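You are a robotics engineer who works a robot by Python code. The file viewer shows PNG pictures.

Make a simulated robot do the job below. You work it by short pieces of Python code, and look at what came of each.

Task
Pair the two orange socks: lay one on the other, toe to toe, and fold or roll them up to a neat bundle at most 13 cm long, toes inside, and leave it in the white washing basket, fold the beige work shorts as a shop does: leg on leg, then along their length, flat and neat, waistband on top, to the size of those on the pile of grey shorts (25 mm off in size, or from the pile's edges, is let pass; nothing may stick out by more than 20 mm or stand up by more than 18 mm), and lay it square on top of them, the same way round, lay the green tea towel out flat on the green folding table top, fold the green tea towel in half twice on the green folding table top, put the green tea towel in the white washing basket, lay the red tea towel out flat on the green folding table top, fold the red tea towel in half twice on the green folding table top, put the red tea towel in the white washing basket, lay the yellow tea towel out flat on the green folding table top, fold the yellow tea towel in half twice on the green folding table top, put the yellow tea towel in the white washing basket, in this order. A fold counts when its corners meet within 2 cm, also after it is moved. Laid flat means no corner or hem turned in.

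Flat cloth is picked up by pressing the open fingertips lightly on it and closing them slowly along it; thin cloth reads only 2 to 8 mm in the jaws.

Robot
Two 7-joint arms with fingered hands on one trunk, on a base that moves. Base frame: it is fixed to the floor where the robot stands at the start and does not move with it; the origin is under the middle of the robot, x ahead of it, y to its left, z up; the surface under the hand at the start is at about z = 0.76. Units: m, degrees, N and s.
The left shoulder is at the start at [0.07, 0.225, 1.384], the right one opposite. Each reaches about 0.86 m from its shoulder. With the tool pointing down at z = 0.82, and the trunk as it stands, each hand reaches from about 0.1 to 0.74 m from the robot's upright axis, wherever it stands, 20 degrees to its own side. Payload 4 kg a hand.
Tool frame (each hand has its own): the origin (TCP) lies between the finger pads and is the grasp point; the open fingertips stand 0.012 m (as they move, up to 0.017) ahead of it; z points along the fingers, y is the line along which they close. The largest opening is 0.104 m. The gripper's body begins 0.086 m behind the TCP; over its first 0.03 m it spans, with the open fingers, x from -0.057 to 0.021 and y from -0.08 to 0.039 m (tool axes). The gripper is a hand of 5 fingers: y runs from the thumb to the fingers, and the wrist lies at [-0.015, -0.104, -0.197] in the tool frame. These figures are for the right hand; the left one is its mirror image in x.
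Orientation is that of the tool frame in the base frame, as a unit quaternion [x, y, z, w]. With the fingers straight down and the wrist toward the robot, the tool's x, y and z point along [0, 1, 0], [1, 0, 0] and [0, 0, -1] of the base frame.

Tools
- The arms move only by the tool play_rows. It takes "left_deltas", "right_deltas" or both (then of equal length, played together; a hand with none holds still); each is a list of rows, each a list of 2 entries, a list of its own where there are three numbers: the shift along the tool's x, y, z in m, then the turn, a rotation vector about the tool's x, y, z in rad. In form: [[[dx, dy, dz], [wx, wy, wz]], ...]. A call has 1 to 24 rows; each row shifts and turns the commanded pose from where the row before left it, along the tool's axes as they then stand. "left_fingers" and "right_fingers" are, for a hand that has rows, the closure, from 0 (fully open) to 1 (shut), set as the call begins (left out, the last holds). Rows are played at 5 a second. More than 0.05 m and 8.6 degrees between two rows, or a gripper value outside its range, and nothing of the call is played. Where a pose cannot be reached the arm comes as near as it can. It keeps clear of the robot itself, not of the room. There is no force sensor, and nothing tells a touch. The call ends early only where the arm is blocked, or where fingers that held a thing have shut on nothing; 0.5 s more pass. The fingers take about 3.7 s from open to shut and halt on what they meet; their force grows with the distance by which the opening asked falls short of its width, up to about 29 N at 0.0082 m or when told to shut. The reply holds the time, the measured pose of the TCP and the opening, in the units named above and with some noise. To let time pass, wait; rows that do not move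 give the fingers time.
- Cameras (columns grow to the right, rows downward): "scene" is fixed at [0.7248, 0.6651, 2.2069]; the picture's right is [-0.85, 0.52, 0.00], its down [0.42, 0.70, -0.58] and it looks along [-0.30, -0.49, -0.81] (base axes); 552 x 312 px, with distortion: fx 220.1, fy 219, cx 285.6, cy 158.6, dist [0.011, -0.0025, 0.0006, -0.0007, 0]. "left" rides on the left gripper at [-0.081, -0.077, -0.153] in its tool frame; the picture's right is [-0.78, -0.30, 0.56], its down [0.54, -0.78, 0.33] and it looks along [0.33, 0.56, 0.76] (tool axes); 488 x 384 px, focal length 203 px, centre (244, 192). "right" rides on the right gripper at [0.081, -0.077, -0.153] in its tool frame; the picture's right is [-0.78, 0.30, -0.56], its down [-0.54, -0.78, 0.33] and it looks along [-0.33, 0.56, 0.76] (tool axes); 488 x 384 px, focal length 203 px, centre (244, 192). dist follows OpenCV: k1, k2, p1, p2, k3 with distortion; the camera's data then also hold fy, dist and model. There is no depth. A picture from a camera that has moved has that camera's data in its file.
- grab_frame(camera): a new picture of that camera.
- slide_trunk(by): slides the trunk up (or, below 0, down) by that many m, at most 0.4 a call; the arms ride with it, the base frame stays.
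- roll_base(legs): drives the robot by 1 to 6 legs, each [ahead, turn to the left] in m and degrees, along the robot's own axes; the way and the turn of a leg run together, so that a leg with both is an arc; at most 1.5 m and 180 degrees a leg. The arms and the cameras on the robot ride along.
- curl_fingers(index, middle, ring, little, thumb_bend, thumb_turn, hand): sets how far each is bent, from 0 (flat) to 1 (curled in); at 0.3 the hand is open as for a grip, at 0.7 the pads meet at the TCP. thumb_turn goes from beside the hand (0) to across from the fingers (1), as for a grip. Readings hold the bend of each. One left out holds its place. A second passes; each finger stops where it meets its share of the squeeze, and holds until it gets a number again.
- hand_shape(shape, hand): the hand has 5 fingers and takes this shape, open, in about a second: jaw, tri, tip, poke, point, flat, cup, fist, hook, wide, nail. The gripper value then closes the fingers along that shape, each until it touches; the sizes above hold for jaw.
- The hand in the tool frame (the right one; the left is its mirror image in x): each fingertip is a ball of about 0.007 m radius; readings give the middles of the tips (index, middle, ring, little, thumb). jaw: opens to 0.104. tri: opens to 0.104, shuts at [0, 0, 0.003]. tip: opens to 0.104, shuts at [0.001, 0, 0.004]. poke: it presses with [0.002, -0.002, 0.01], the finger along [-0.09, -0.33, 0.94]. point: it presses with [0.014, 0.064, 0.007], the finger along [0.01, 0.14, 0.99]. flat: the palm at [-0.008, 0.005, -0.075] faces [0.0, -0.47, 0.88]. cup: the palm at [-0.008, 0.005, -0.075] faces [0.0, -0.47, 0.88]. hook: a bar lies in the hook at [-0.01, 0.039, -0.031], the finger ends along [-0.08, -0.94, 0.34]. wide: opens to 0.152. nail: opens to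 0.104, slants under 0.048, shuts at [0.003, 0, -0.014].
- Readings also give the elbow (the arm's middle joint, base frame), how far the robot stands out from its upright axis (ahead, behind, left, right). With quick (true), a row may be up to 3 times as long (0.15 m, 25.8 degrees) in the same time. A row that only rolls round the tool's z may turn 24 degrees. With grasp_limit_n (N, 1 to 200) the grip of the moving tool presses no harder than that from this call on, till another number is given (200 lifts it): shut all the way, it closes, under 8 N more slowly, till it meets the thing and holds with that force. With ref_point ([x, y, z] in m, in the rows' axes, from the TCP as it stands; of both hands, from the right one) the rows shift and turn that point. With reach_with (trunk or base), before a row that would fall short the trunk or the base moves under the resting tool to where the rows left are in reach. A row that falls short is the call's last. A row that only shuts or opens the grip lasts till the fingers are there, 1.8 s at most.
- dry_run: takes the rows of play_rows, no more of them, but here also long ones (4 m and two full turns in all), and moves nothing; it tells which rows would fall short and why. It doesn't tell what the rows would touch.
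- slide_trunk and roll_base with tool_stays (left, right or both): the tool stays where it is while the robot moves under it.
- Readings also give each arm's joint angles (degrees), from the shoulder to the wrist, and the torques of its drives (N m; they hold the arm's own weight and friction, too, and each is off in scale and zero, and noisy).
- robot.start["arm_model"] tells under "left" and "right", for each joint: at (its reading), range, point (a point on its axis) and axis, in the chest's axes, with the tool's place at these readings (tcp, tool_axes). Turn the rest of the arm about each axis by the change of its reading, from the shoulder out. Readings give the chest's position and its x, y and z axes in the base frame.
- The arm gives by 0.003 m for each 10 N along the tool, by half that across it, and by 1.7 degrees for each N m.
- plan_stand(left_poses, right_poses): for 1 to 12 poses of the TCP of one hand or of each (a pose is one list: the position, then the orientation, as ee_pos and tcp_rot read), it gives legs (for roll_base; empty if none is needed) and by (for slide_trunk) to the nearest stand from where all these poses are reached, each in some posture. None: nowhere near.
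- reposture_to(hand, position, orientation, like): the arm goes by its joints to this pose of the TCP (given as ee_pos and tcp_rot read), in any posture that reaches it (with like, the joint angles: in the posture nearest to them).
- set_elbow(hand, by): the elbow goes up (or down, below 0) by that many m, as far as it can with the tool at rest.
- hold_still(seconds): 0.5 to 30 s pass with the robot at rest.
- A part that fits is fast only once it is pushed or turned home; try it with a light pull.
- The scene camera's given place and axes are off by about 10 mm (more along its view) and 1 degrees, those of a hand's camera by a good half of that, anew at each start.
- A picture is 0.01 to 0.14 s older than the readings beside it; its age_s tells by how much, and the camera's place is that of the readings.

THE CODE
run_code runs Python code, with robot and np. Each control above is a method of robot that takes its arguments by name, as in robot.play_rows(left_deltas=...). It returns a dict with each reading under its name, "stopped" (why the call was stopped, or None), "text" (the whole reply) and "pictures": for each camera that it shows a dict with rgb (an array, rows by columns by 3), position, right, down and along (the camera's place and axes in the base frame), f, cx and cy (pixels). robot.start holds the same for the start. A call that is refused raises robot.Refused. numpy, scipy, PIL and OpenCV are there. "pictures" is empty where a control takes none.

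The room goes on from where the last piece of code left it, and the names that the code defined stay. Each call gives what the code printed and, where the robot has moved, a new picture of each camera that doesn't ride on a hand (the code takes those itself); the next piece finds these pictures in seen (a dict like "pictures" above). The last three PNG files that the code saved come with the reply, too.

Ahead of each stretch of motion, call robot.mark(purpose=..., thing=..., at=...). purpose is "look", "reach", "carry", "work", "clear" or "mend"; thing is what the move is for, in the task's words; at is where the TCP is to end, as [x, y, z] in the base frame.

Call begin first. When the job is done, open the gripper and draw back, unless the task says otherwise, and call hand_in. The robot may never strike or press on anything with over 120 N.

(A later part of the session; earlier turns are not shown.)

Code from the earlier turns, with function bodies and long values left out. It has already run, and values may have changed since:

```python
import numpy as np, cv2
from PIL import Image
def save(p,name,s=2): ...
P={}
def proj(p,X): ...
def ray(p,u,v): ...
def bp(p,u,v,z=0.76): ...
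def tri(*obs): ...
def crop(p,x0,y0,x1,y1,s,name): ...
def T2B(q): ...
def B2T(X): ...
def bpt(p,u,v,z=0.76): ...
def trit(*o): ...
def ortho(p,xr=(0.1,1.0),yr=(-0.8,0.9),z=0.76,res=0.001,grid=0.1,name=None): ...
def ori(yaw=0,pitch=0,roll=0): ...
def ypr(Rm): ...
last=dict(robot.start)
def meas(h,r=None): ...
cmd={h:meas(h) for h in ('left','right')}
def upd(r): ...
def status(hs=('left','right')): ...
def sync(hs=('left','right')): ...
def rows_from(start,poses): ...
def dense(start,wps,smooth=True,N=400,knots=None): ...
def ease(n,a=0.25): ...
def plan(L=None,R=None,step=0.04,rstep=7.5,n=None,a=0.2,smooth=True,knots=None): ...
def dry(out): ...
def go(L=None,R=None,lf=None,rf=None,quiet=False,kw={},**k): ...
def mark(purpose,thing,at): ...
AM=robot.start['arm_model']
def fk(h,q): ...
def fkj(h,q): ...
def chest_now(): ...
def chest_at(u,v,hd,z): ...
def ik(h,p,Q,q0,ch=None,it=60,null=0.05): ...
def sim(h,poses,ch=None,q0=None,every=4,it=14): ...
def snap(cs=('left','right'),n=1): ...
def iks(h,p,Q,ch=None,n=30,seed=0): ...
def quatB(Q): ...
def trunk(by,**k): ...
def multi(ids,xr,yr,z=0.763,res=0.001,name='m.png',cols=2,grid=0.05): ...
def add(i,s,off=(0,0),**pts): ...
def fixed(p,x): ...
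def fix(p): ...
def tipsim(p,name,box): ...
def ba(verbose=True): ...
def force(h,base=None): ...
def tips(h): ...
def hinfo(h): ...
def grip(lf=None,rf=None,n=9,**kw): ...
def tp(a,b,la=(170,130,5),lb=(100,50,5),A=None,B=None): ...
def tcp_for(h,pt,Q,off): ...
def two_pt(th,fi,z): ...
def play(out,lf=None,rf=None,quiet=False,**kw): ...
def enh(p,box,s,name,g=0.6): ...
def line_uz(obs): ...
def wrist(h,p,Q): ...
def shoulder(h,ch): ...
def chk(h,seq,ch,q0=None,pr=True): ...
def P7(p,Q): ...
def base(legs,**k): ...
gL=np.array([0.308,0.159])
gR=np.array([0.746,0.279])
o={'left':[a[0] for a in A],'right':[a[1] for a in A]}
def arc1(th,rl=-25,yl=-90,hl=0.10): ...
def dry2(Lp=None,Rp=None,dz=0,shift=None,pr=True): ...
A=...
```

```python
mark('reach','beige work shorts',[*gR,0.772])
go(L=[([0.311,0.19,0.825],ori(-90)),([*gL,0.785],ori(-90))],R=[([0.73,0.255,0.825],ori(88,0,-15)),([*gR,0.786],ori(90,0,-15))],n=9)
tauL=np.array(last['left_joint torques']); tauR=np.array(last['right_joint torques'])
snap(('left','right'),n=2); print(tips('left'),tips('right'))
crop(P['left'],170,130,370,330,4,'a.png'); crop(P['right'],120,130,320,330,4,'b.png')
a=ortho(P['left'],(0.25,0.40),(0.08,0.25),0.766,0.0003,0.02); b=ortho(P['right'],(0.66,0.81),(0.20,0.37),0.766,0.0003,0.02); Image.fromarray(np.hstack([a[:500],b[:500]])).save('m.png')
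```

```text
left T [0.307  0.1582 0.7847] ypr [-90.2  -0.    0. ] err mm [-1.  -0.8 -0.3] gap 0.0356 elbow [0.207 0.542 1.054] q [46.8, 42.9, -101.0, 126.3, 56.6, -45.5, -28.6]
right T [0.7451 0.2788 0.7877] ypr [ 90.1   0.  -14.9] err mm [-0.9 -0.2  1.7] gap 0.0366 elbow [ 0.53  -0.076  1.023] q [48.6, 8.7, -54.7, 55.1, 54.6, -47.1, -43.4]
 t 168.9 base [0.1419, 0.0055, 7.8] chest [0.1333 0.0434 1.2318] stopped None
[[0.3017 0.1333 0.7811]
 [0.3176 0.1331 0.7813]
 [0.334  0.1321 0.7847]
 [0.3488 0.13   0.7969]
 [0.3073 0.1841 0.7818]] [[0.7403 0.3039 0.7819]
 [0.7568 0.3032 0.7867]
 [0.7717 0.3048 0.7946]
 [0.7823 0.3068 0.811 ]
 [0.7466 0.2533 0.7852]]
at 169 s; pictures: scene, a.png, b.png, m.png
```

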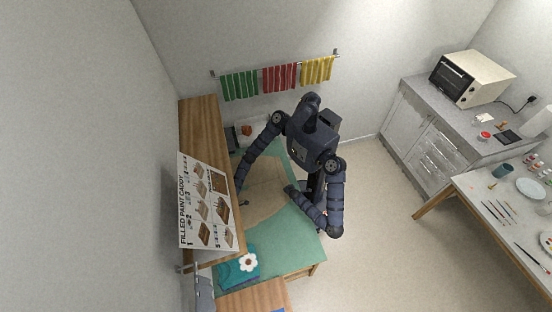

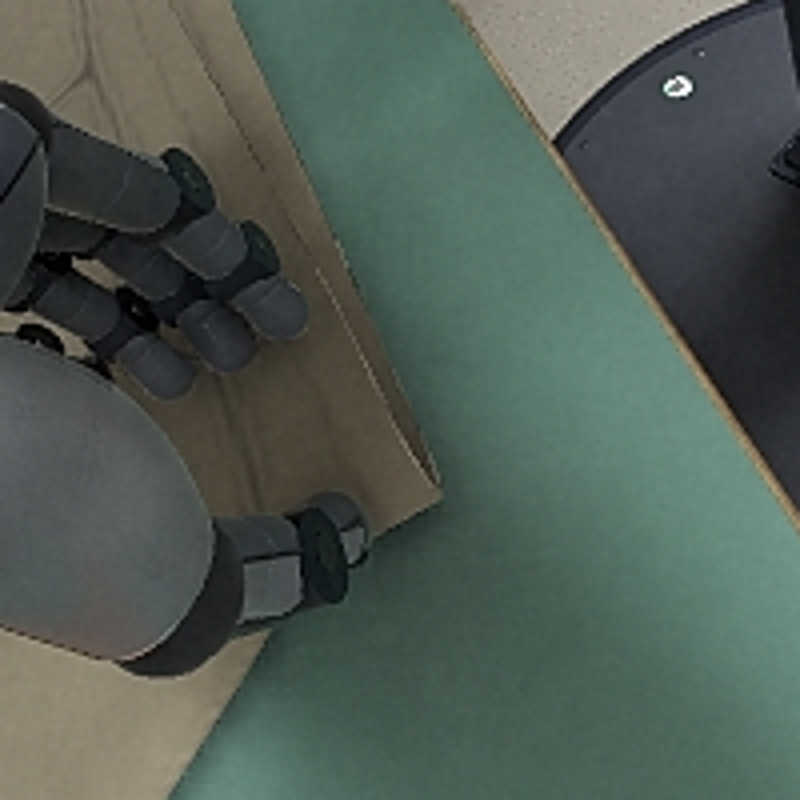

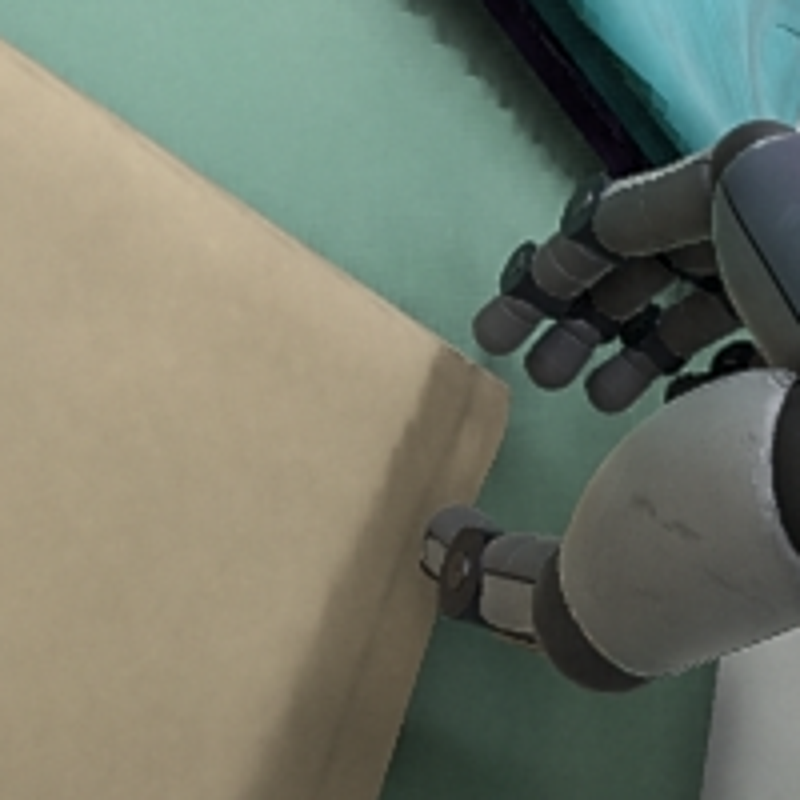

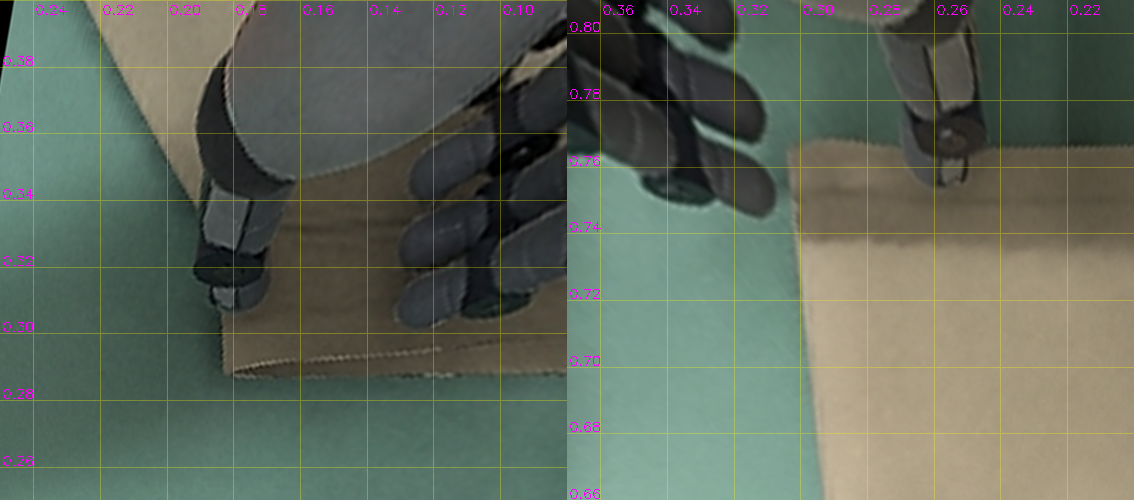

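```python
go(L=[([0.309,0.160,0.7708],ori(-90))],R=[([0.746,0.279,0.7700],ori(90,3,-14))],n=3,quiet=True)
print(force('left',tauL),force('right',tauR),(tips('left')[:,2]-0.007),(tips('right')[:,2]-0.007))
grip(lf=1.0,rf=1.0,n=8); hinfo('left'); hinfo('right')
mark('work','beige work shorts',[0.749,-0.261,0.788])
K=dict(rl=-22,yl=-76)
A=[arc1(t,**K) for t in (4,10,17,24,30)]
play({'left':[a[0] for a in A],'right':[a[1] for a in A]})
snap(('left','right'),n=2); save(P['left'],'left.png'); save(P['right'],'right.png')
```

```text
[-0.9782  1.2702 -4.3065] [ 1.1623  1.6835 -4.1271] [0.7625 0.7634 0.7666 0.7788 0.7634] [0.7618 0.7663 0.774  0.7903 0.7622]
left T [0.3092 0.1571 0.774 ] ypr [-89.8   0.4   0.2] err mm [ 0.2 -2.9  3.2] gap 0.0038 elbow [0.208 0.54  1.053] q [46.5, 42.5, -102.2, 124.4, 56.1, -43.2, -29.1]
right T [0.7451 0.2786 0.7722] ypr [ 90.   3. -14.] err mm [-0.9 -0.4  2.2] gap 0.0 elbow [ 0.524 -0.078  1.016] q [46.9, 8.4, -53.1, 52.4, 58.7, -43.4, -48.6]
 t 173.1 base [0.1419, 0.0055, 7.8] chest [0.1334 0.0432 1.2321] stopped stopped in row 4 (right hand): the held thing left the tool; the commanded pose is now the measured one
Traceback (most recent call last):
  File "code63", line 4, in <module>
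    grip(lf=1.0,rf=1.0,n=8); hinfo('left'); hinfo('right')
    ~~~~^^^^^^^^^^^^^^^^^^^
  File "code18", line 4, in grip
    return play(out,lf,rf,quiet=True,**kw)
  File "code36", line 15, in play
    status(); sync(out.keys()); raise RuntimeError('move fell short: %s'%r['stopped'])
                                ^^^^^^^^^^^^^^^^^^^^^^^^^^^^^^^^^^^^^^^^^^^^^^^^^^^^^^
RuntimeError: move fell short: stopped in row 4 (right hand): the held thing left the tool; the commanded pose is now the measured one
at 173 s; pictures: scene
```

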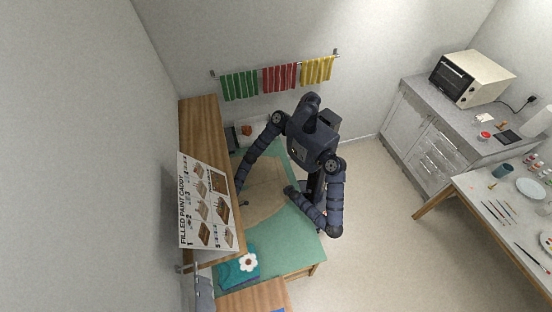

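```python
hinfo('left'); hinfo('right')
snap(('left','right'),n=3)
enh(P['left'],(190,170,330,310),6,'a.png',0.7); enh(P['right'],(160,170,300,310),6,'b.png',0.7)
```

```text
left tips tool [[-0.0079, 0.0122, 0.003], [0.0111, 0.0108, 0.0032], [0.0276, 0.0073, 0.0003], [0.0417, 0.0106, -0.0121], [0.0006, 0.0028, 0.0001]] bend [0.67, 0.68, 0.7, 0.69, 0.71, 1.0] 
   tip bottom z [0.7641 0.7639 0.7668 0.7793 0.7669] tau [8.16, 2.84, 3.56, 4.36, 0.17, 0.13, 0.07]
right tips tool [[0.0067, -0.0034, 0.0018], [-0.0126, -0.0009, 0.0026], [-0.0279, -0.0016, 0.0013], [-0.0423, 0.0017, -0.0116], [-0.0027, -0.0014, -0.0009]] bend [0.72, 0.72, 0.72, 0.72, 0.7, 1.0] 
   tip bottom z [0.7617 0.7657 0.7706 0.7867 0.7666] tau [17.48, -0.24, 3.13, 7.8, 0.16, 0.81, 0.08]
at 175 s; pictures: a.png, b.png
```

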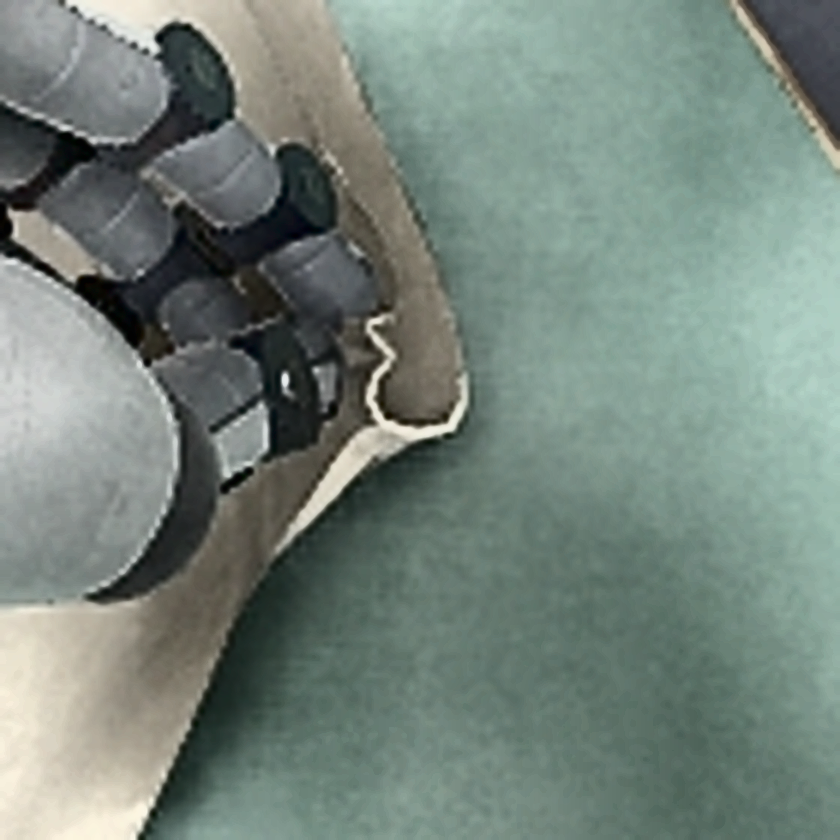

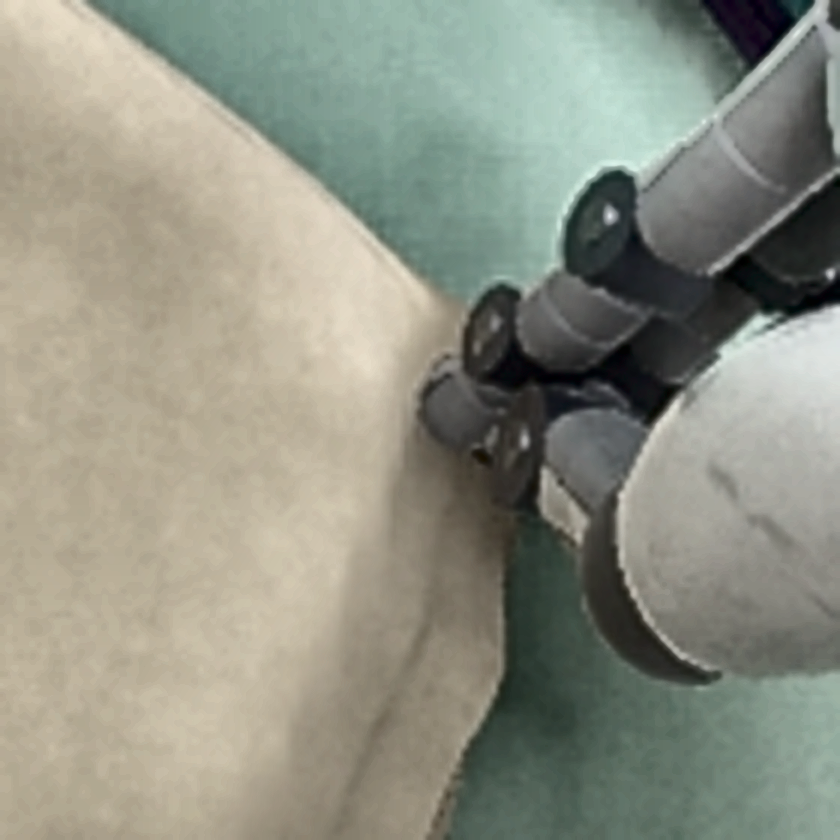

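```python
mark('mend','beige work shorts',[0.742,0.259,0.771])
go(L=[([0.309,0.157,0.795],ori(-90))],R=[([0.745,0.272,0.79],ori(90,1,-12))],n=4,quiet=True)
go(R=[([0.742,0.259,0.787],ori(90,2,-10))],rf=0.42,n=8)
tauR=np.array(last['right_joint torques'])
hinfo('left'); hinfo('right')
snap(('left','right'),n=3)
enh(P['left'],(190,170,330,310),6,'a.png',0.7); ortho(P['right'],(0.64,0.81),(0.16,0.37),0.766,0.0003,0.02,'m.png')
```

```text
right T [0.7425 0.2593 0.7871] ypr [ 90.    2.2 -10.1] err mm [0.5 0.3 0.1] gap 0.06 elbow [ 0.531 -0.094  1.02 ] q [47.2, 11.4, -51.9, 56.4, 61.2, -49.3, -47.1]
 t 178.9 base [0.1419, 0.0055, 7.8] chest [0.1337 0.0432 1.2322] stopped None
left tips tool [[-0.0081, 0.0108, 0.0027], [0.0122, 0.0116, 0.0024], [0.0276, 0.0073, 0.0003], [0.0417, 0.0106, -0.0121], [0.0018, 0.0033, -0.0001]] bend [0.68, 0.67, 0.7, 0.69, 0.71, 1.0] 
   tip bottom z [0.7839 0.7842 0.7863 0.7987 0.7868] tau [8.72, 2.7, 4.06, 5.19, 0.37, 0.5, 0.05]
right tips tool [[0.0057, 0.0375, 0.0038], [-0.0118, 0.0376, 0.0033], [-0.0279, 0.0389, 0.0005], [-0.0432, 0.0401, -0.0125], [-0.0013, -0.0376, 0.0027]] bend [0.47, 0.47, 0.47, 0.47, 0.47, 1.0] 
   tip bottom z [0.7768 0.7804 0.786  0.8015 0.7762] tau [17.73, -0.01, 3.44, 8.25, 0.24, 0.87, 0.11]
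at 179 s; pictures: scene, a.png, m.png
```

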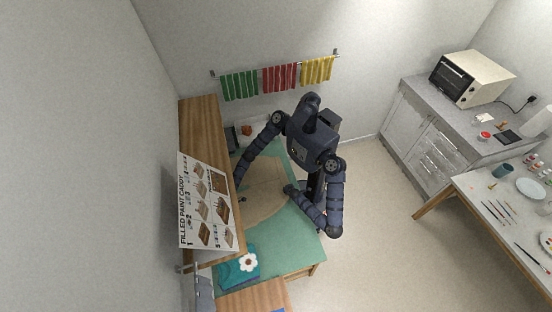

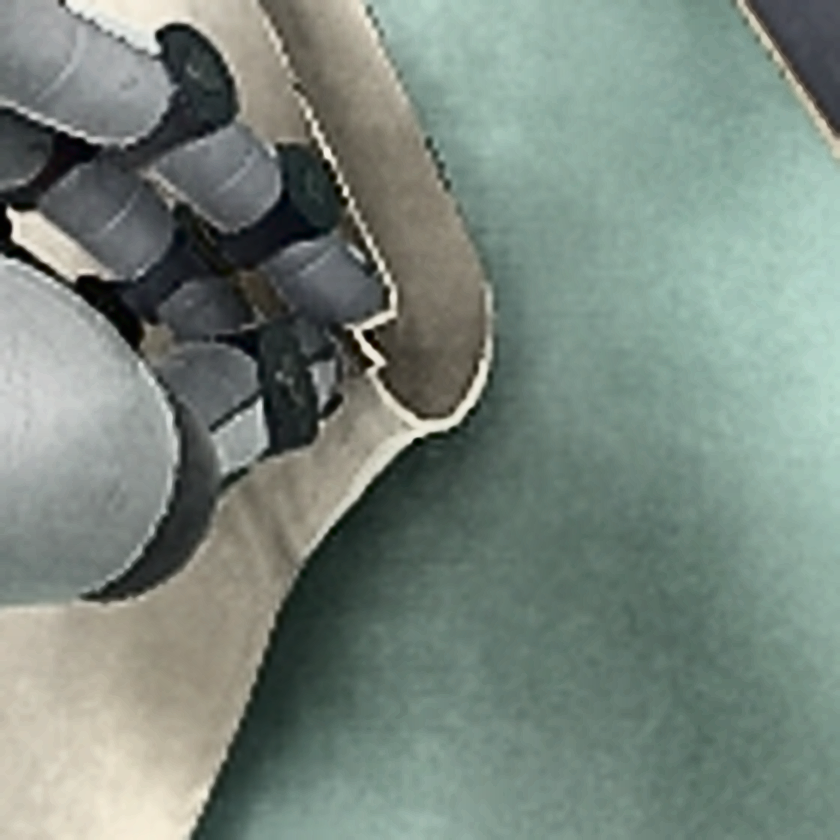

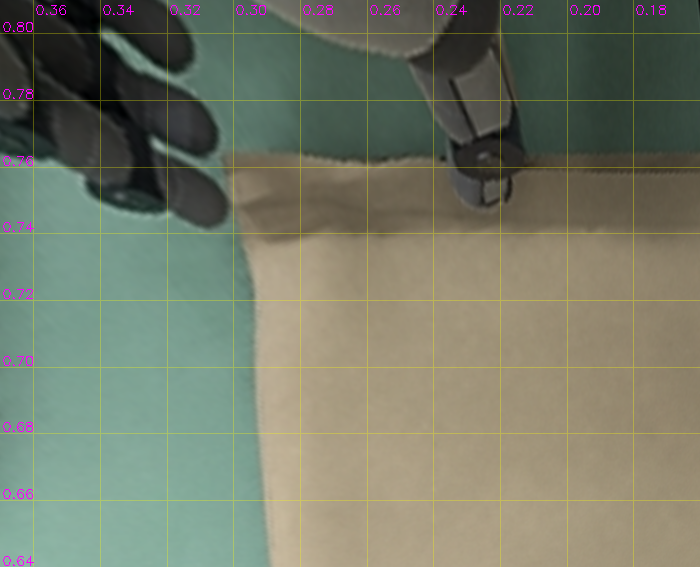

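```python
gR=np.array([0.742,0.252])
go(R=[([*gR,0.7695],ori(90,2,-8))],n=4,quiet=True); print(force('right',tauR),tips('right')[:,2]-0.007)
def sgrip(lf=None,rf=None,n=9,**kw):
    try: grip(lf,rf,n,**kw)
    except RuntimeError as e: print(e)
sgrip(rf=1.0,n=12); hinfo('right'); print(last['right_finger_gap'])
snap(('right',),n=3); enh(P['right'],(140,150,320,330),5,'b.png',0.7)
```

```text
[ 2.1219  1.4028 -7.3402] [0.7631 0.7662 0.7713 0.7864 0.7622]
right tips tool [[0.0057, -0.002, 0.0015], [-0.0108, -0.0019, 0.0035], [-0.0275, 0.0003, 0.0], [-0.0432, 0.0021, -0.0123], [-0.0002, -0.0166, 0.0021]] bend [0.72, 0.72, 0.72, 0.72, 0.62, 1.0] 
   tip bottom z [0.7624 0.7628 0.7688 0.7833 0.7621] tau [15.94, -1.34, 2.65, 7.14, 0.46, 1.18, 0.04]
0.0
at 185 s; pictures: scene, b.png
```

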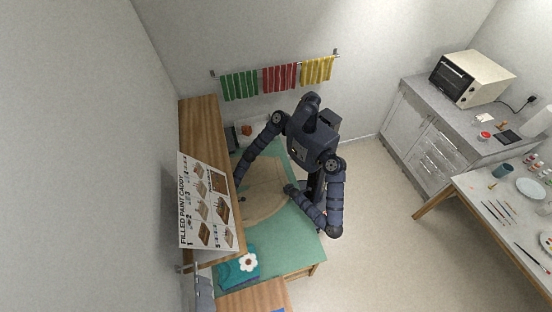

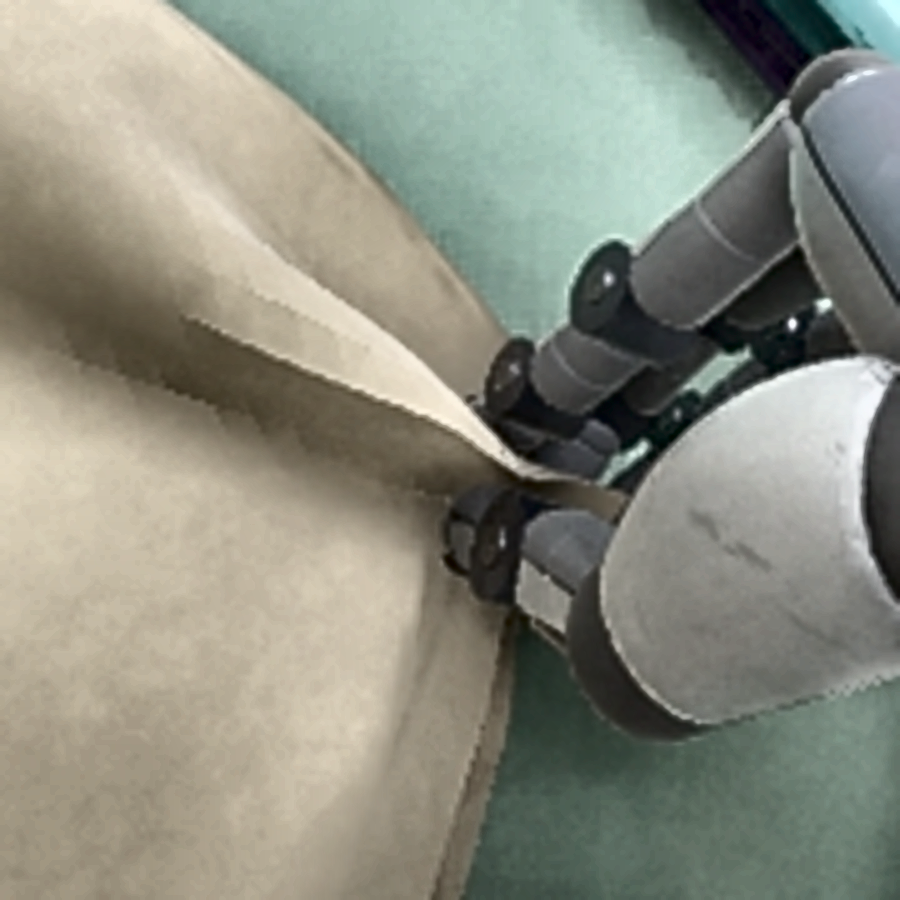

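```python
def arc1(th,rl=-22,yl=-74,hl=0.10):
    c,s=np.cos(np.radians(th)),np.sin(np.radians(th)); f=th/180; w=min(1,th/80)
    pl=[0.309+0.004*f,-0.002+0.159*c,0.785+hl*s+0.005*f]
    pr=[0.742+0.003*f,0.015+0.237*c,0.775+0.15*s+0.016*f]
    return (np.array(pl),ori(-90+(yl+90)*w,0,rl*w)),(np.array(pr),ori(90,2,-8-33*s-10*f))
A=[arc1(t) for t in np.linspace(0,180,23)]
ok=dry2([a[0] for a in A],[a[1] for a in A])
if ok:
    mark('work','beige work shorts',[0.745,-0.222,0.79])
    A=[arc1(t) for t in 100*ease(20,0.2)]
    play({'left':[a[0] for a in A],'right':[a[1] for a in A]})
    snap(('left','right','scene'),n=2); save(P['left'],'left.png'); save(P['right'],'right.png'); crop(P['scene'],215,130,335,250,8,'c.png')
```

```text
every row is in reach
left T [ 0.3119 -0.0294  0.8855] ypr [-73.9  -0.3 -21.8] err mm [ 0.7  0.2 -0.8] gap 0.0032 elbow [0.326 0.397 1.007] q [46.9, 9.0, -91.9, 120.2, 59.5, -62.6, 17.1]
right T [ 0.7439 -0.0268  0.9309] ypr [ 90.1   2.1 -46.2] err mm [ 0.2 -0.6 -0.7] gap 0.0 elbow [ 0.452 -0.399  1.117] q [21.4, 69.2, -41.0, 117.6, 38.3, -29.1, -27.3]
 t 189.5 base [0.1419, 0.0055, 7.8] chest [0.1337 0.043  1.2322] stopped None
at 190 s; pictures: scene, left.png, right.png, c.png
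```

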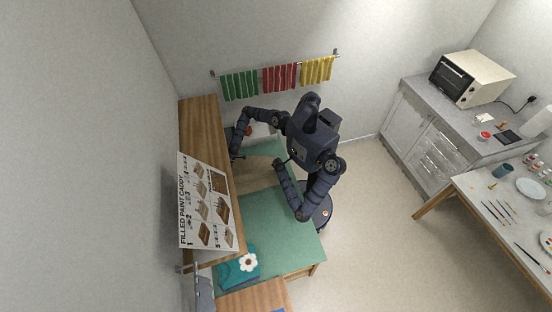

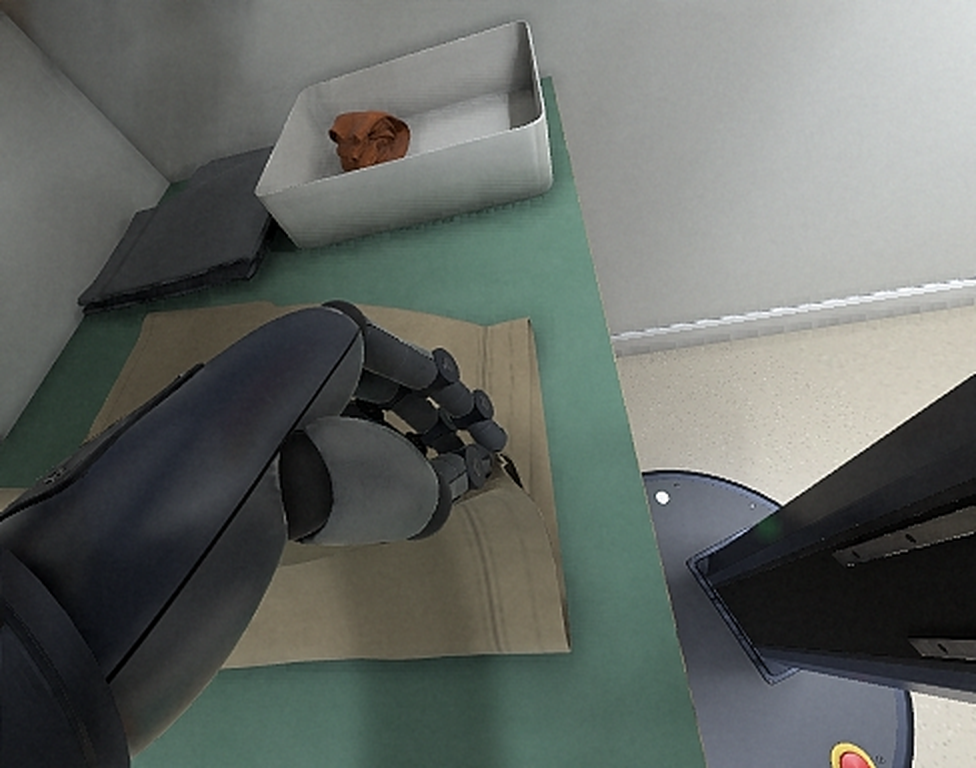

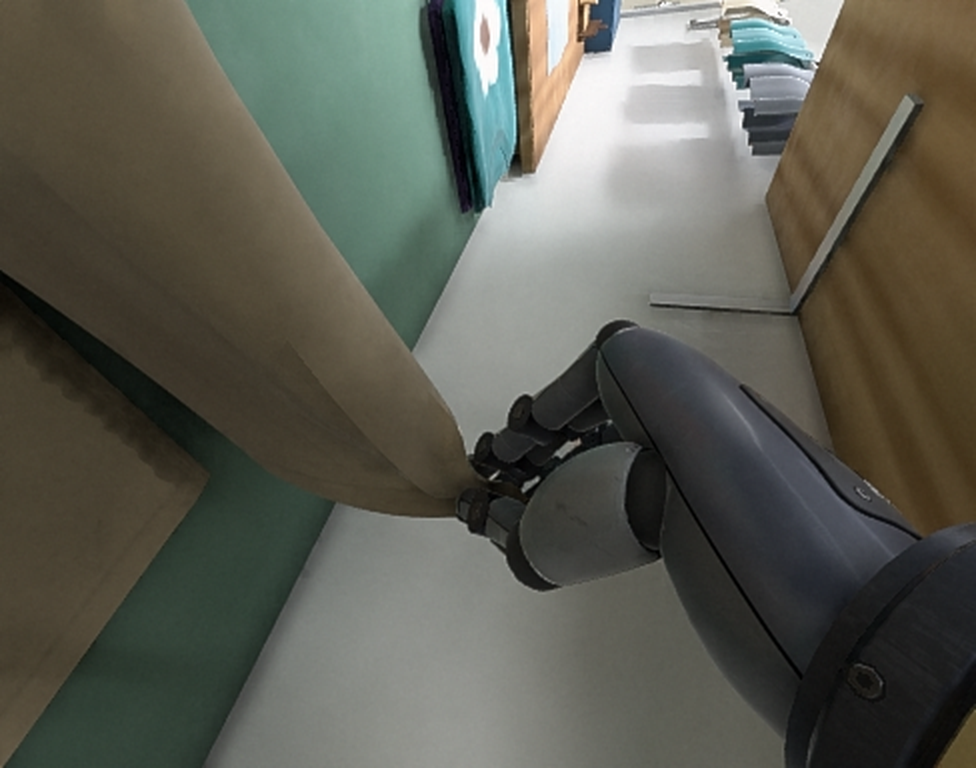

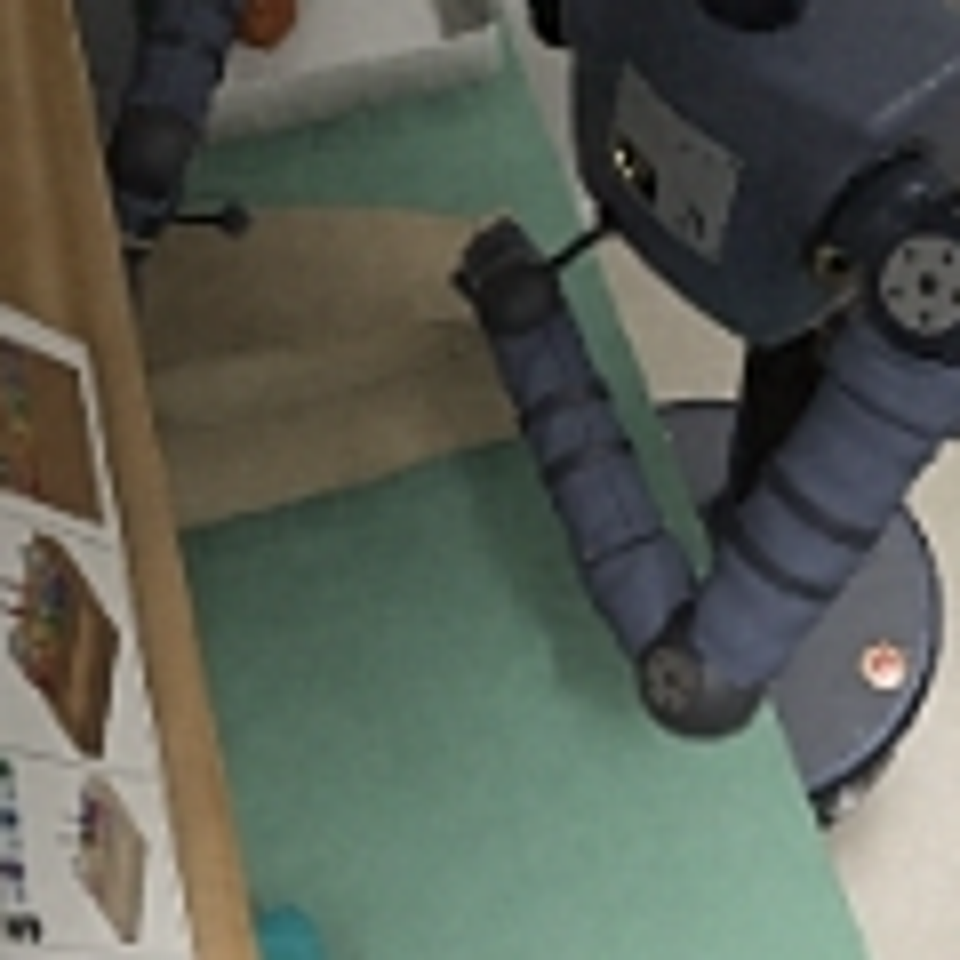

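```python
A=[arc1(t) for t in 100+74*ease(16,0.2)]
play({'left':[a[0] for a in A],'right':[a[1] for a in A]})
snap(('left','right','scene'),n=2); save(P['left'],'left.png'); save(P['right'],'right.png')
multi([P['left'],P['right'],P['scene']],(0.25,0.85),(-0.38,0.12),z=0.768,res=0.001,cols=3)
```

```text
left T [ 0.3137 -0.1597  0.7984] ypr [-73.9  -0.3 -21.8] err mm [ 0.8  0.5 -1.9] gap 0.0032 elbow [0.319 0.27  0.973] q [36.3, -11.1, -99.7, 90.9, 51.8, -54.0, 12.4]
right T [ 0.7455 -0.2206  0.8051] ypr [ 90.1   2.1 -21.4] err mm [ 0.6  0.1 -1. ] gap 0.0 elbow [ 0.438 -0.42   1.154] q [20.0, 77.3, -50.8, 81.8, 133.8, -35.1, -111.5]
 t 193.4 base [0.1419, 0.0055, 7.8] chest [0.1336 0.0428 1.2323] stopped None
at 194 s; pictures: scene, left.png, right.png, m.png
```

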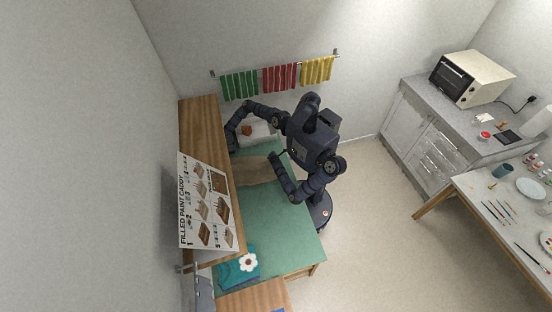

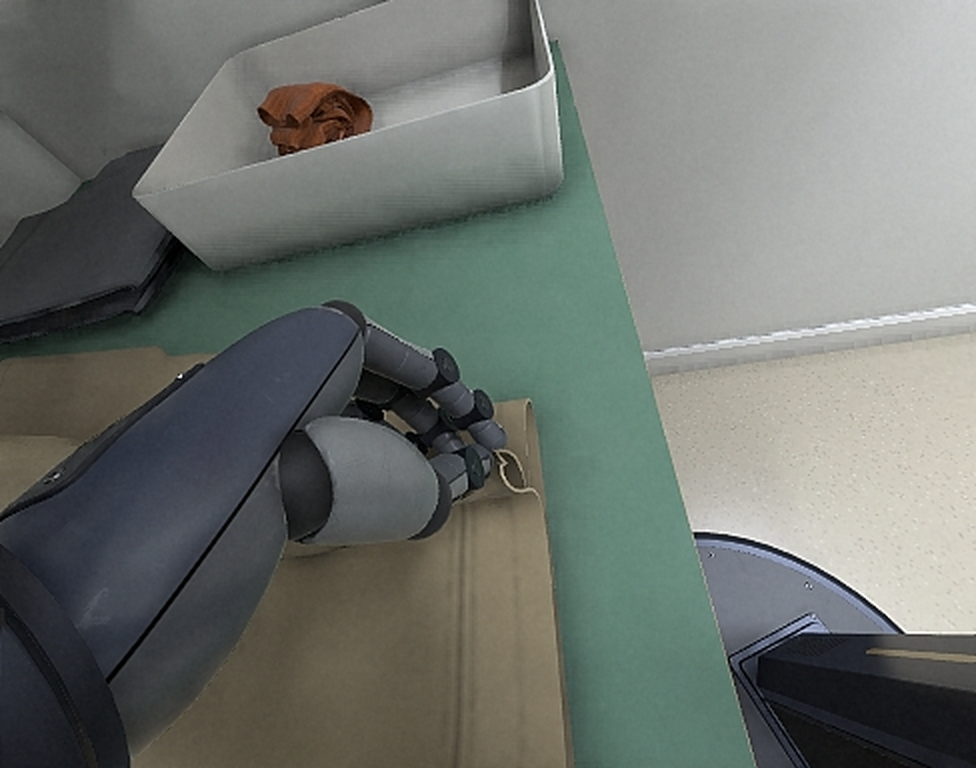

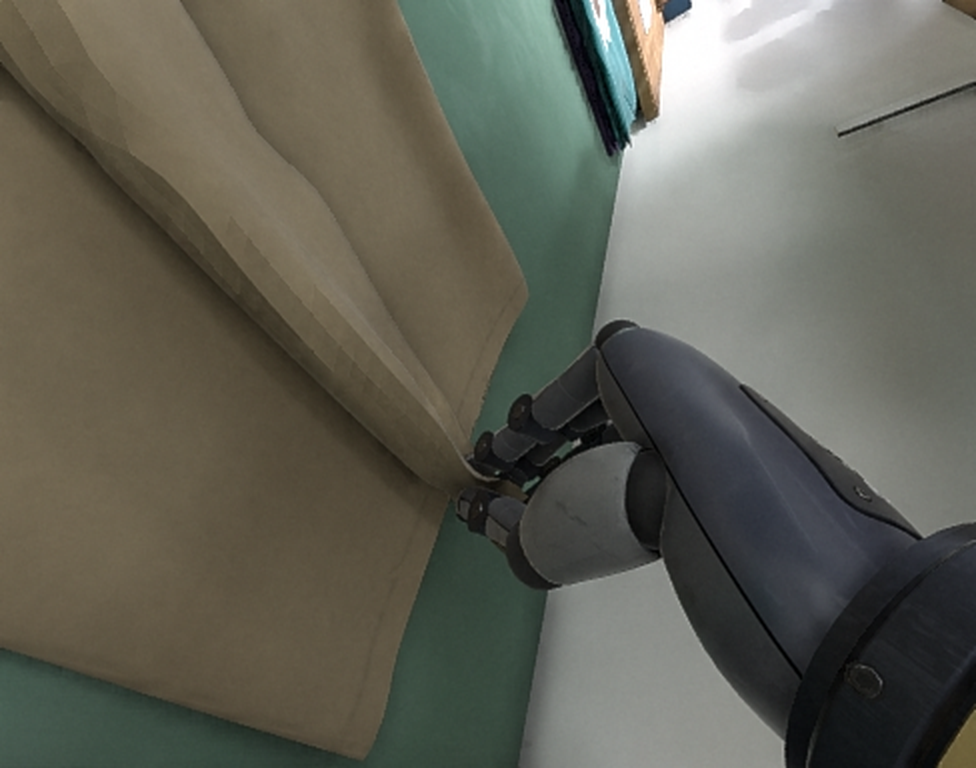

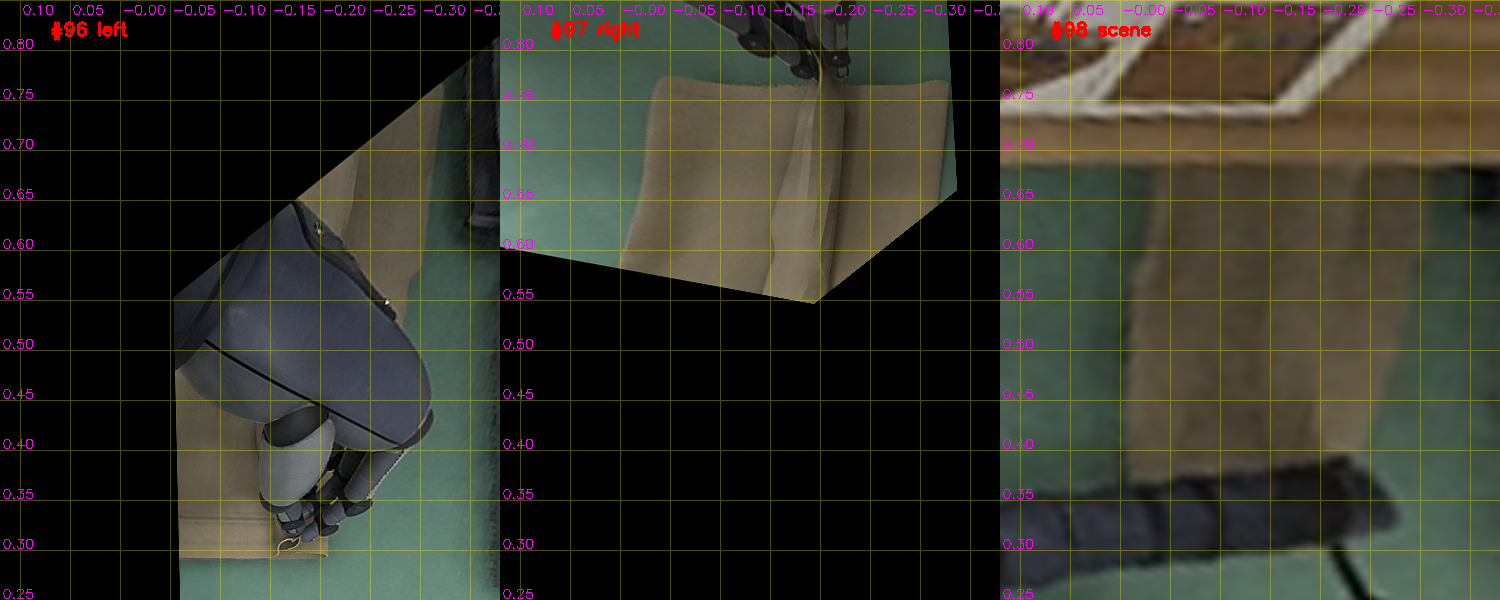

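```python
go(L=[([0.313,-0.168,0.790],ori(-74,0,-20))],R=[([0.745,-0.229,0.792],ori(90,-4,-14))],n=4)
mark('clear','beige work shorts',[0.745,-0.229,0.80])
sgrip(lf=0.55,rf=0.25,n=12)
hinfo('left'); hinfo('right')
snap(('left','right'),n=2); save(P['left'],'left.png'); save(P['right'],'right.png')
```

```text
left T [ 0.3135 -0.1618  0.7963] ypr [-73.9   0.  -21.5] err mm [0.5 6.2 6.3] gap 0.0032 elbow [0.323 0.27  0.976] q [37.3, -11.5, -101.0, 90.5, 51.7, -52.5, 13.5]
right T [ 0.7457 -0.2246  0.7973] ypr [ 90.1  -0.7 -17.7] err mm [0.7 4.4 5.3] gap 0.0 elbow [ 0.446 -0.414  1.148] q [24.4, 75.6, -53.6, 79.6, 126.3, -38.9, -103.9]
 t 194.4 base [0.1419, 0.0055, 7.8] chest [0.1336 0.043  1.2323] stopped None
left tips tool [[-0.0057, 0.0298, 0.0041], [0.0109, 0.0306, 0.0041], [0.0275, 0.0316, 0.0], [0.0419, 0.0334, -0.0123], [0.0001, -0.0309, 0.0022]] bend [0.52, 0.52, 0.52, 0.52, 0.52, 1.0] 
   tip bottom z [0.7876 0.7815 0.7793 0.7854 0.7872] tau [7.7, -8.35, 5.25, 5.86, 0.22, 0.78, 0.03]
right tips tool [[0.0056, 0.0459, 0.0041], [-0.0118, 0.0459, 0.0039], [-0.0281, 0.0458, 0.0005], [-0.0426, 0.0481, -0.0133], [0.0004, -0.0487, 0.0031]] bend [0.4, 0.4, 0.4, 0.4, 0.41, 0.99] 
   tip bottom z [0.7845 0.7901 0.7983 0.8158 0.7882] tau [8.43, 9.29, 5.28, 1.73, 0.5, 0.33, 0.08]
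at 198 s; pictures: scene, left.png, right.png
```

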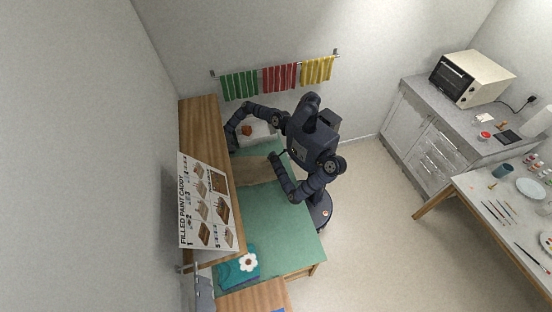

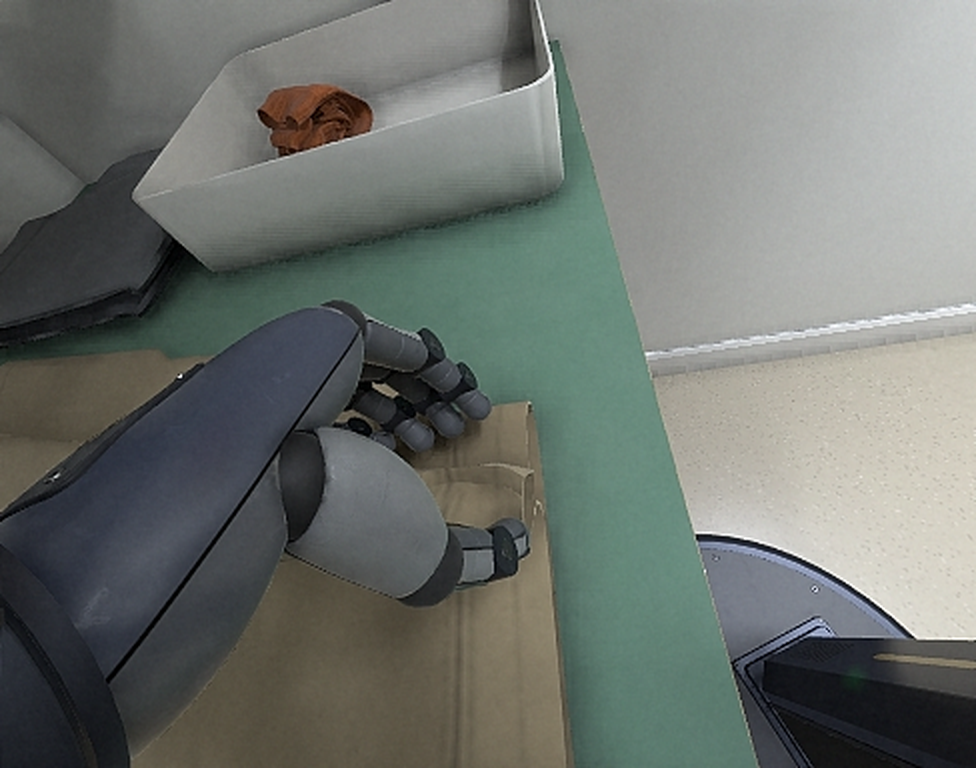

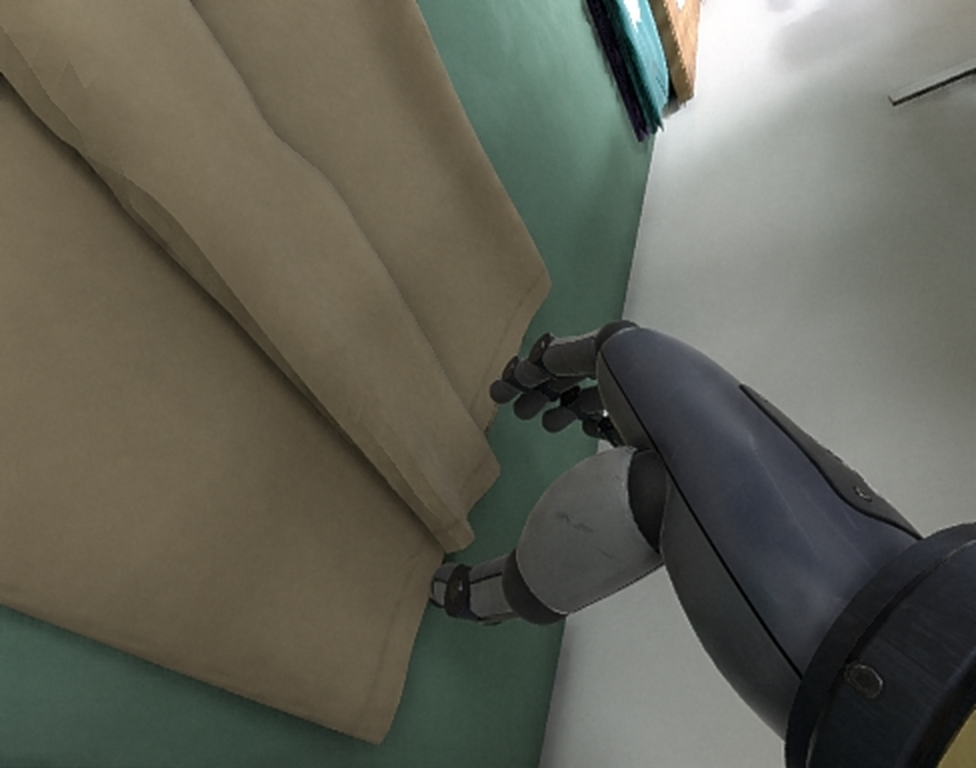

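```python
sync(); print(last['text'][:1500])
def track(h,poses,q0,ch,W=None,null=0.0,sub=3,pw=5):
    c,C=ch; rg=np.array(AM[h]['range']); q=np.array(q0,float); mid=rg.mean(1); w=(rg[:,1]-rg[:,0])/2
    Wi=np.diag(1/np.array(W if W is not None else np.ones(7))); out=[]
    for p,Q in poses:
        pt=C.T@(np.array(p)-c); Qt=C.T@Q
        for k in range(sub):
            pp,QQ,pts,J=fkj(h,q); e=np.r_[pt-pp,0.3*cv2.Rodrigues(Qt@QQ.T)[0].ravel()]; J=J.copy(); J[3:]*=0.3
            Jp=Wi@J.T@np.linalg.inv(J@Wi@J.T+1e-5*np.eye(6)); dq=Jp@e
            if k==0 and null: dq+=(np.eye(7)-Jp@J)@(-null*((q-mid)/w)**pw)
            q=np.clip(q+np.degrees(dq),rg[:,0]+1,rg[:,1]-1)
        pp,QQ,pts,J=fkj(h,q); out.append((q.copy(),pts@C.T+c,np.linalg.norm(pt-pp)))
    return out
def pth(start,wps,n=30):
    f,sl=dense(start,wps); t=np.linspace(0,1,n+1)[1:]; return list(zip(f(t),sl(t).as_matrix()))
c0=chest_at(0,0,14.3,1.232); c1=chest_at(0.1336,0.043,21.8,1.232)
cases=[('right',c0,[10.1,64.6,-19.8,124.8,31.5,-81.1,64.3],pth((np.array([0.54,-0.24,0.924]),ori(-10)),[([0.53,-0.39,0.915],ori(-15)),([0.512,-0.485,0.885],ori(-18))]),[1.1,107.8,-50.4,105.8,28.0,-21.3,99.1]),
('right',c0,[60.5,-1.3,-86.5,65.9,66.8,-44.8,-9.1],pth((np.array([0.438,0.303,0.82]),ori(89)),[([0.46,0.2,0.895],ori(72)),([0.52,-0.02,0.92],ori(35)),([0.54,-0.24,0.925],ori(-10))],60),[51.3,78.4,-70.1,124.9,36.2,-70.3,80.8]),
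('right',c0,[-6.2,118.4,-43.2,114.2,17.8,-12.4,104.0],pth((np.array([0.51,-0.42,0.93]),ori(0)),[([0.52,-0.22,0.91],ori(25)),([0.53,0.02,0.87],ori(72,0,-12))],50),[34.0,36.9,-48.2,108.3,44.1,-63.9,-10.4]),
('left',c0,[64.4,52.5,-85.3,56.6,105.5,-99.9,-148.0],pth((np.array([0.3345,0.5342,0.83]),ori(-136)),[([0.41,0.53,0.99],ori(-105)),([0.50,0.44,1.105],ori(-50,12)),([0.565,0.335,1.105],ori(-15,20))],60),[89.0,57.0,-85.2,103.7,68.0,-40.4,26.9]),
('right',c1,[21.4,69.2,-41.0,117.6,38.3,-29.1,-27.3],[arc1(t)[1] for t in np.linspace(100,174,40)],[20.0,77.3,-50.8,81.8,133.8,-35.1,-111.5])]
for h,ch,q0,ps,q1 in cases:
    print('true',q1)
    for null,pw in ((0,5),(0.02,1),(0.1,5)): print('   ',null,pw,track(h,ps,q0,ch,null=null,pw=pw)[-1][0].round(0))
```

```text
t: 197.8
left_ee_pos: [0.2637, -0.2344, 0.7963]
left_tcp_rot: [0.982, 0.015, -0.186, 0.003]
left_finger_gap: 0.0466
left_shape: jaw
left_bend: [0.52, 0.52, 0.52, 0.52, 0.52, 1.0]
left_fingertips: [[-0.0057, 0.0298, 0.0041], [0.0109, 0.0306, 0.0041], [0.0275, 0.0316, 0.0], [0.0419, 0.0334, -0.0123], [0.0001, -0.0309, 0.0022]]
left_joint angles: [37.3, -11.5, -101.0, 90.5, 51.7, -52.5, 13.5]
left_joint torques: [7.7, -8.35, 5.25, 5.86, 0.22, 0.78, 0.03]
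left_elbow: [0.38, 0.182, 0.976]
right_ee_pos: [0.6671, -0.4019, 0.7977]
right_tcp_rot: [0.121, 0.98, -0.025, 0.153]
right_finger_gap: 0.077
right_shape: jaw
right_bend: [0.4, 0.4, 0.4, 0.4, 0.41, 0.99]
right_fingertips: [[0.0056, 0.0459, 0.0041], [-0.0118, 0.0459, 0.0039], [-0.0281, 0.0458, 0.0005], [-0.0426, 0.0481, -0.0133], [0.0004, -0.0487, 0.0031]]
right_joint angles: [24.4, 75.7, -53.5, 79.7, 126.3, -38.8, -103.9]
right_joint torques: [8.43, 9.29, 5.28, 1.73, 0.5, 0.33, 0.08]
right_elbow: [0.33, -0.512, 1.149]
left joints allow a turn about the tool's z of: [10.0, 0.0]
right joints allow a turn about the tool's z of: [80.0, -130.0]
trunk travel left (down, up): [-0.727, 0.213]
robot x, y, heading: [0.1419, 0.0055, 7.8]
stands out: [0.53, 0.27, 0.31, 0.62]
chest position: [0.1401, 0.0085, 1.2323]
chest axes: [[0.9915, 0.1301, -0.0001], [-0.1301, 0.9915, 0.0003], [0.0001, -0.0003, 1.0]]
true [1.1, 107.8, -50.4, 105.8, 28.0, -21.3, 99.1]
    0 5 [-44.  60.  38. 106.  46. -55.  36.]
    0.02 1 [  5. 107. -52. 106.  31. -22.  95.]
    0.1 5 [  1. 108. -50. 106.  29. -22.  98.]
true [51.3, 78.4, -70.1, 124.9, 36.2, -70.3, 80.8]
    0 5 [ 51.  78. -69. 125.  36. -70.  81.]
    0.02 1 [ 36.  77. -53. 125.  36. -72.  78.]
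    0.1 5 [ 47.  78. -65. 125.  36. -71.  80.]
true [34.0, 36.9, -48.2, 108.3, 44.1, -63.9, -10.4]
    0 5 [-65. 146.  31. 110.  11. -18.  86.]
    0.02 1 [-65. 146.  32. 110.  13. -19.  84.]
    0.1 5 [-65. 146.  32. 110.  12. -19.  84.]
true [89.0, 57.0, -85.2, 103.7, 68.0, -40.4, 26.9]
    0 5 [ 88.  57. -84. 104.  68. -41.  27.]
    0.02 1 [ 66.  52. -54. 104.  63. -55.  19.]
    0.1 5 [ 82.  56. -75. 104.  67. -45.  25.]
true [20.0, 77.3, -50.8, 81.8, 133.8, -35.1, -111.5]
    0 5 [  20.   78.  -51.   82.  134.  -35. -111.]
    0.02 1 [  17.   77.  -46.   82.  131.  -36. -110.]
    0.1 5 [  14.   76.  -43.   82.  130.  -37. -109.]
at 198 s; pictures: none, as the robot has not moved
```

```python
def play(out,lf=None,rf=None,quiet=False,**kw):
    n=len(next(iter(out.values()))); k=int(np.ceil(n/24)); bounds=np.linspace(0,n,k+1).round().astype(int)
    for i0,i1 in zip(bounds[:-1],bounds[1:]):
        a=dict(kw)
        for h,ps in out.items(): a[h+'_deltas']=rows_from(cmd[h],ps[i0:i1])
        if i0==0:
            if lf is not None: a['left_fingers']=lf
            if rf is not None: a['right_fingers']=rf
        r=upd(robot.play_rows(**a))
        for h,ps in out.items(): cmd[h]=ps[i1-1]
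        extra=[l for l in r['text'].split('\n') if not l.startswith(('t:','left_','right_','trunk travel','robot x','stands out','chest ','left joints','right joints'))]
        if extra: print('   NOTE',extra)
        bad=r['stopped'] or any(np.linalg.norm(meas(h)[0]-cmd[h][0])>0.015 for h in out) or any('short' in l for l in extra)
        if bad:
            status(); sync(out.keys()); raise RuntimeError('move fell short: %s'%r['stopped'])
    if not quiet: status(out.keys())
    return r
def oe(p,xr,yr,z,res,grid=0.05,clip=3.0):
    q=dict(p); lab=cv2.cvtColor(p['rgb'],cv2.COLOR_RGB2LAB); lab[...,0]=cv2.createCLAHE(clip,(4,4)).apply(lab[...,0]); q['rgb']=cv2.cvtColor(lab,cv2.COLOR_LAB2RGB)
    im=ortho(q,xr,yr,z,res,grid); cv2.putText(im,'#%d %s'%(p['id'],p['cam']),(50,35),0,0.6,(255,0,0),2); return im
def multie(ps,xr,yr,z=0.77,res=0.001,name='m.png',grid=0.05,clip=3.0): Image.fromarray(np.hstack([oe(p,xr,yr,z,res,grid,clip) for p in ps])).save(name)
snap(('left','right','scene'),n=5)
multie([P['left'],P['right'],P['scene']],(0.25,0.82),(-0.36,0.04),z=0.774,res=0.0008)
enh(P['left'],(200,180,300,290),9,'a.png',0.7)
```

```text
at 198 s; pictures: m.png, a.png
```

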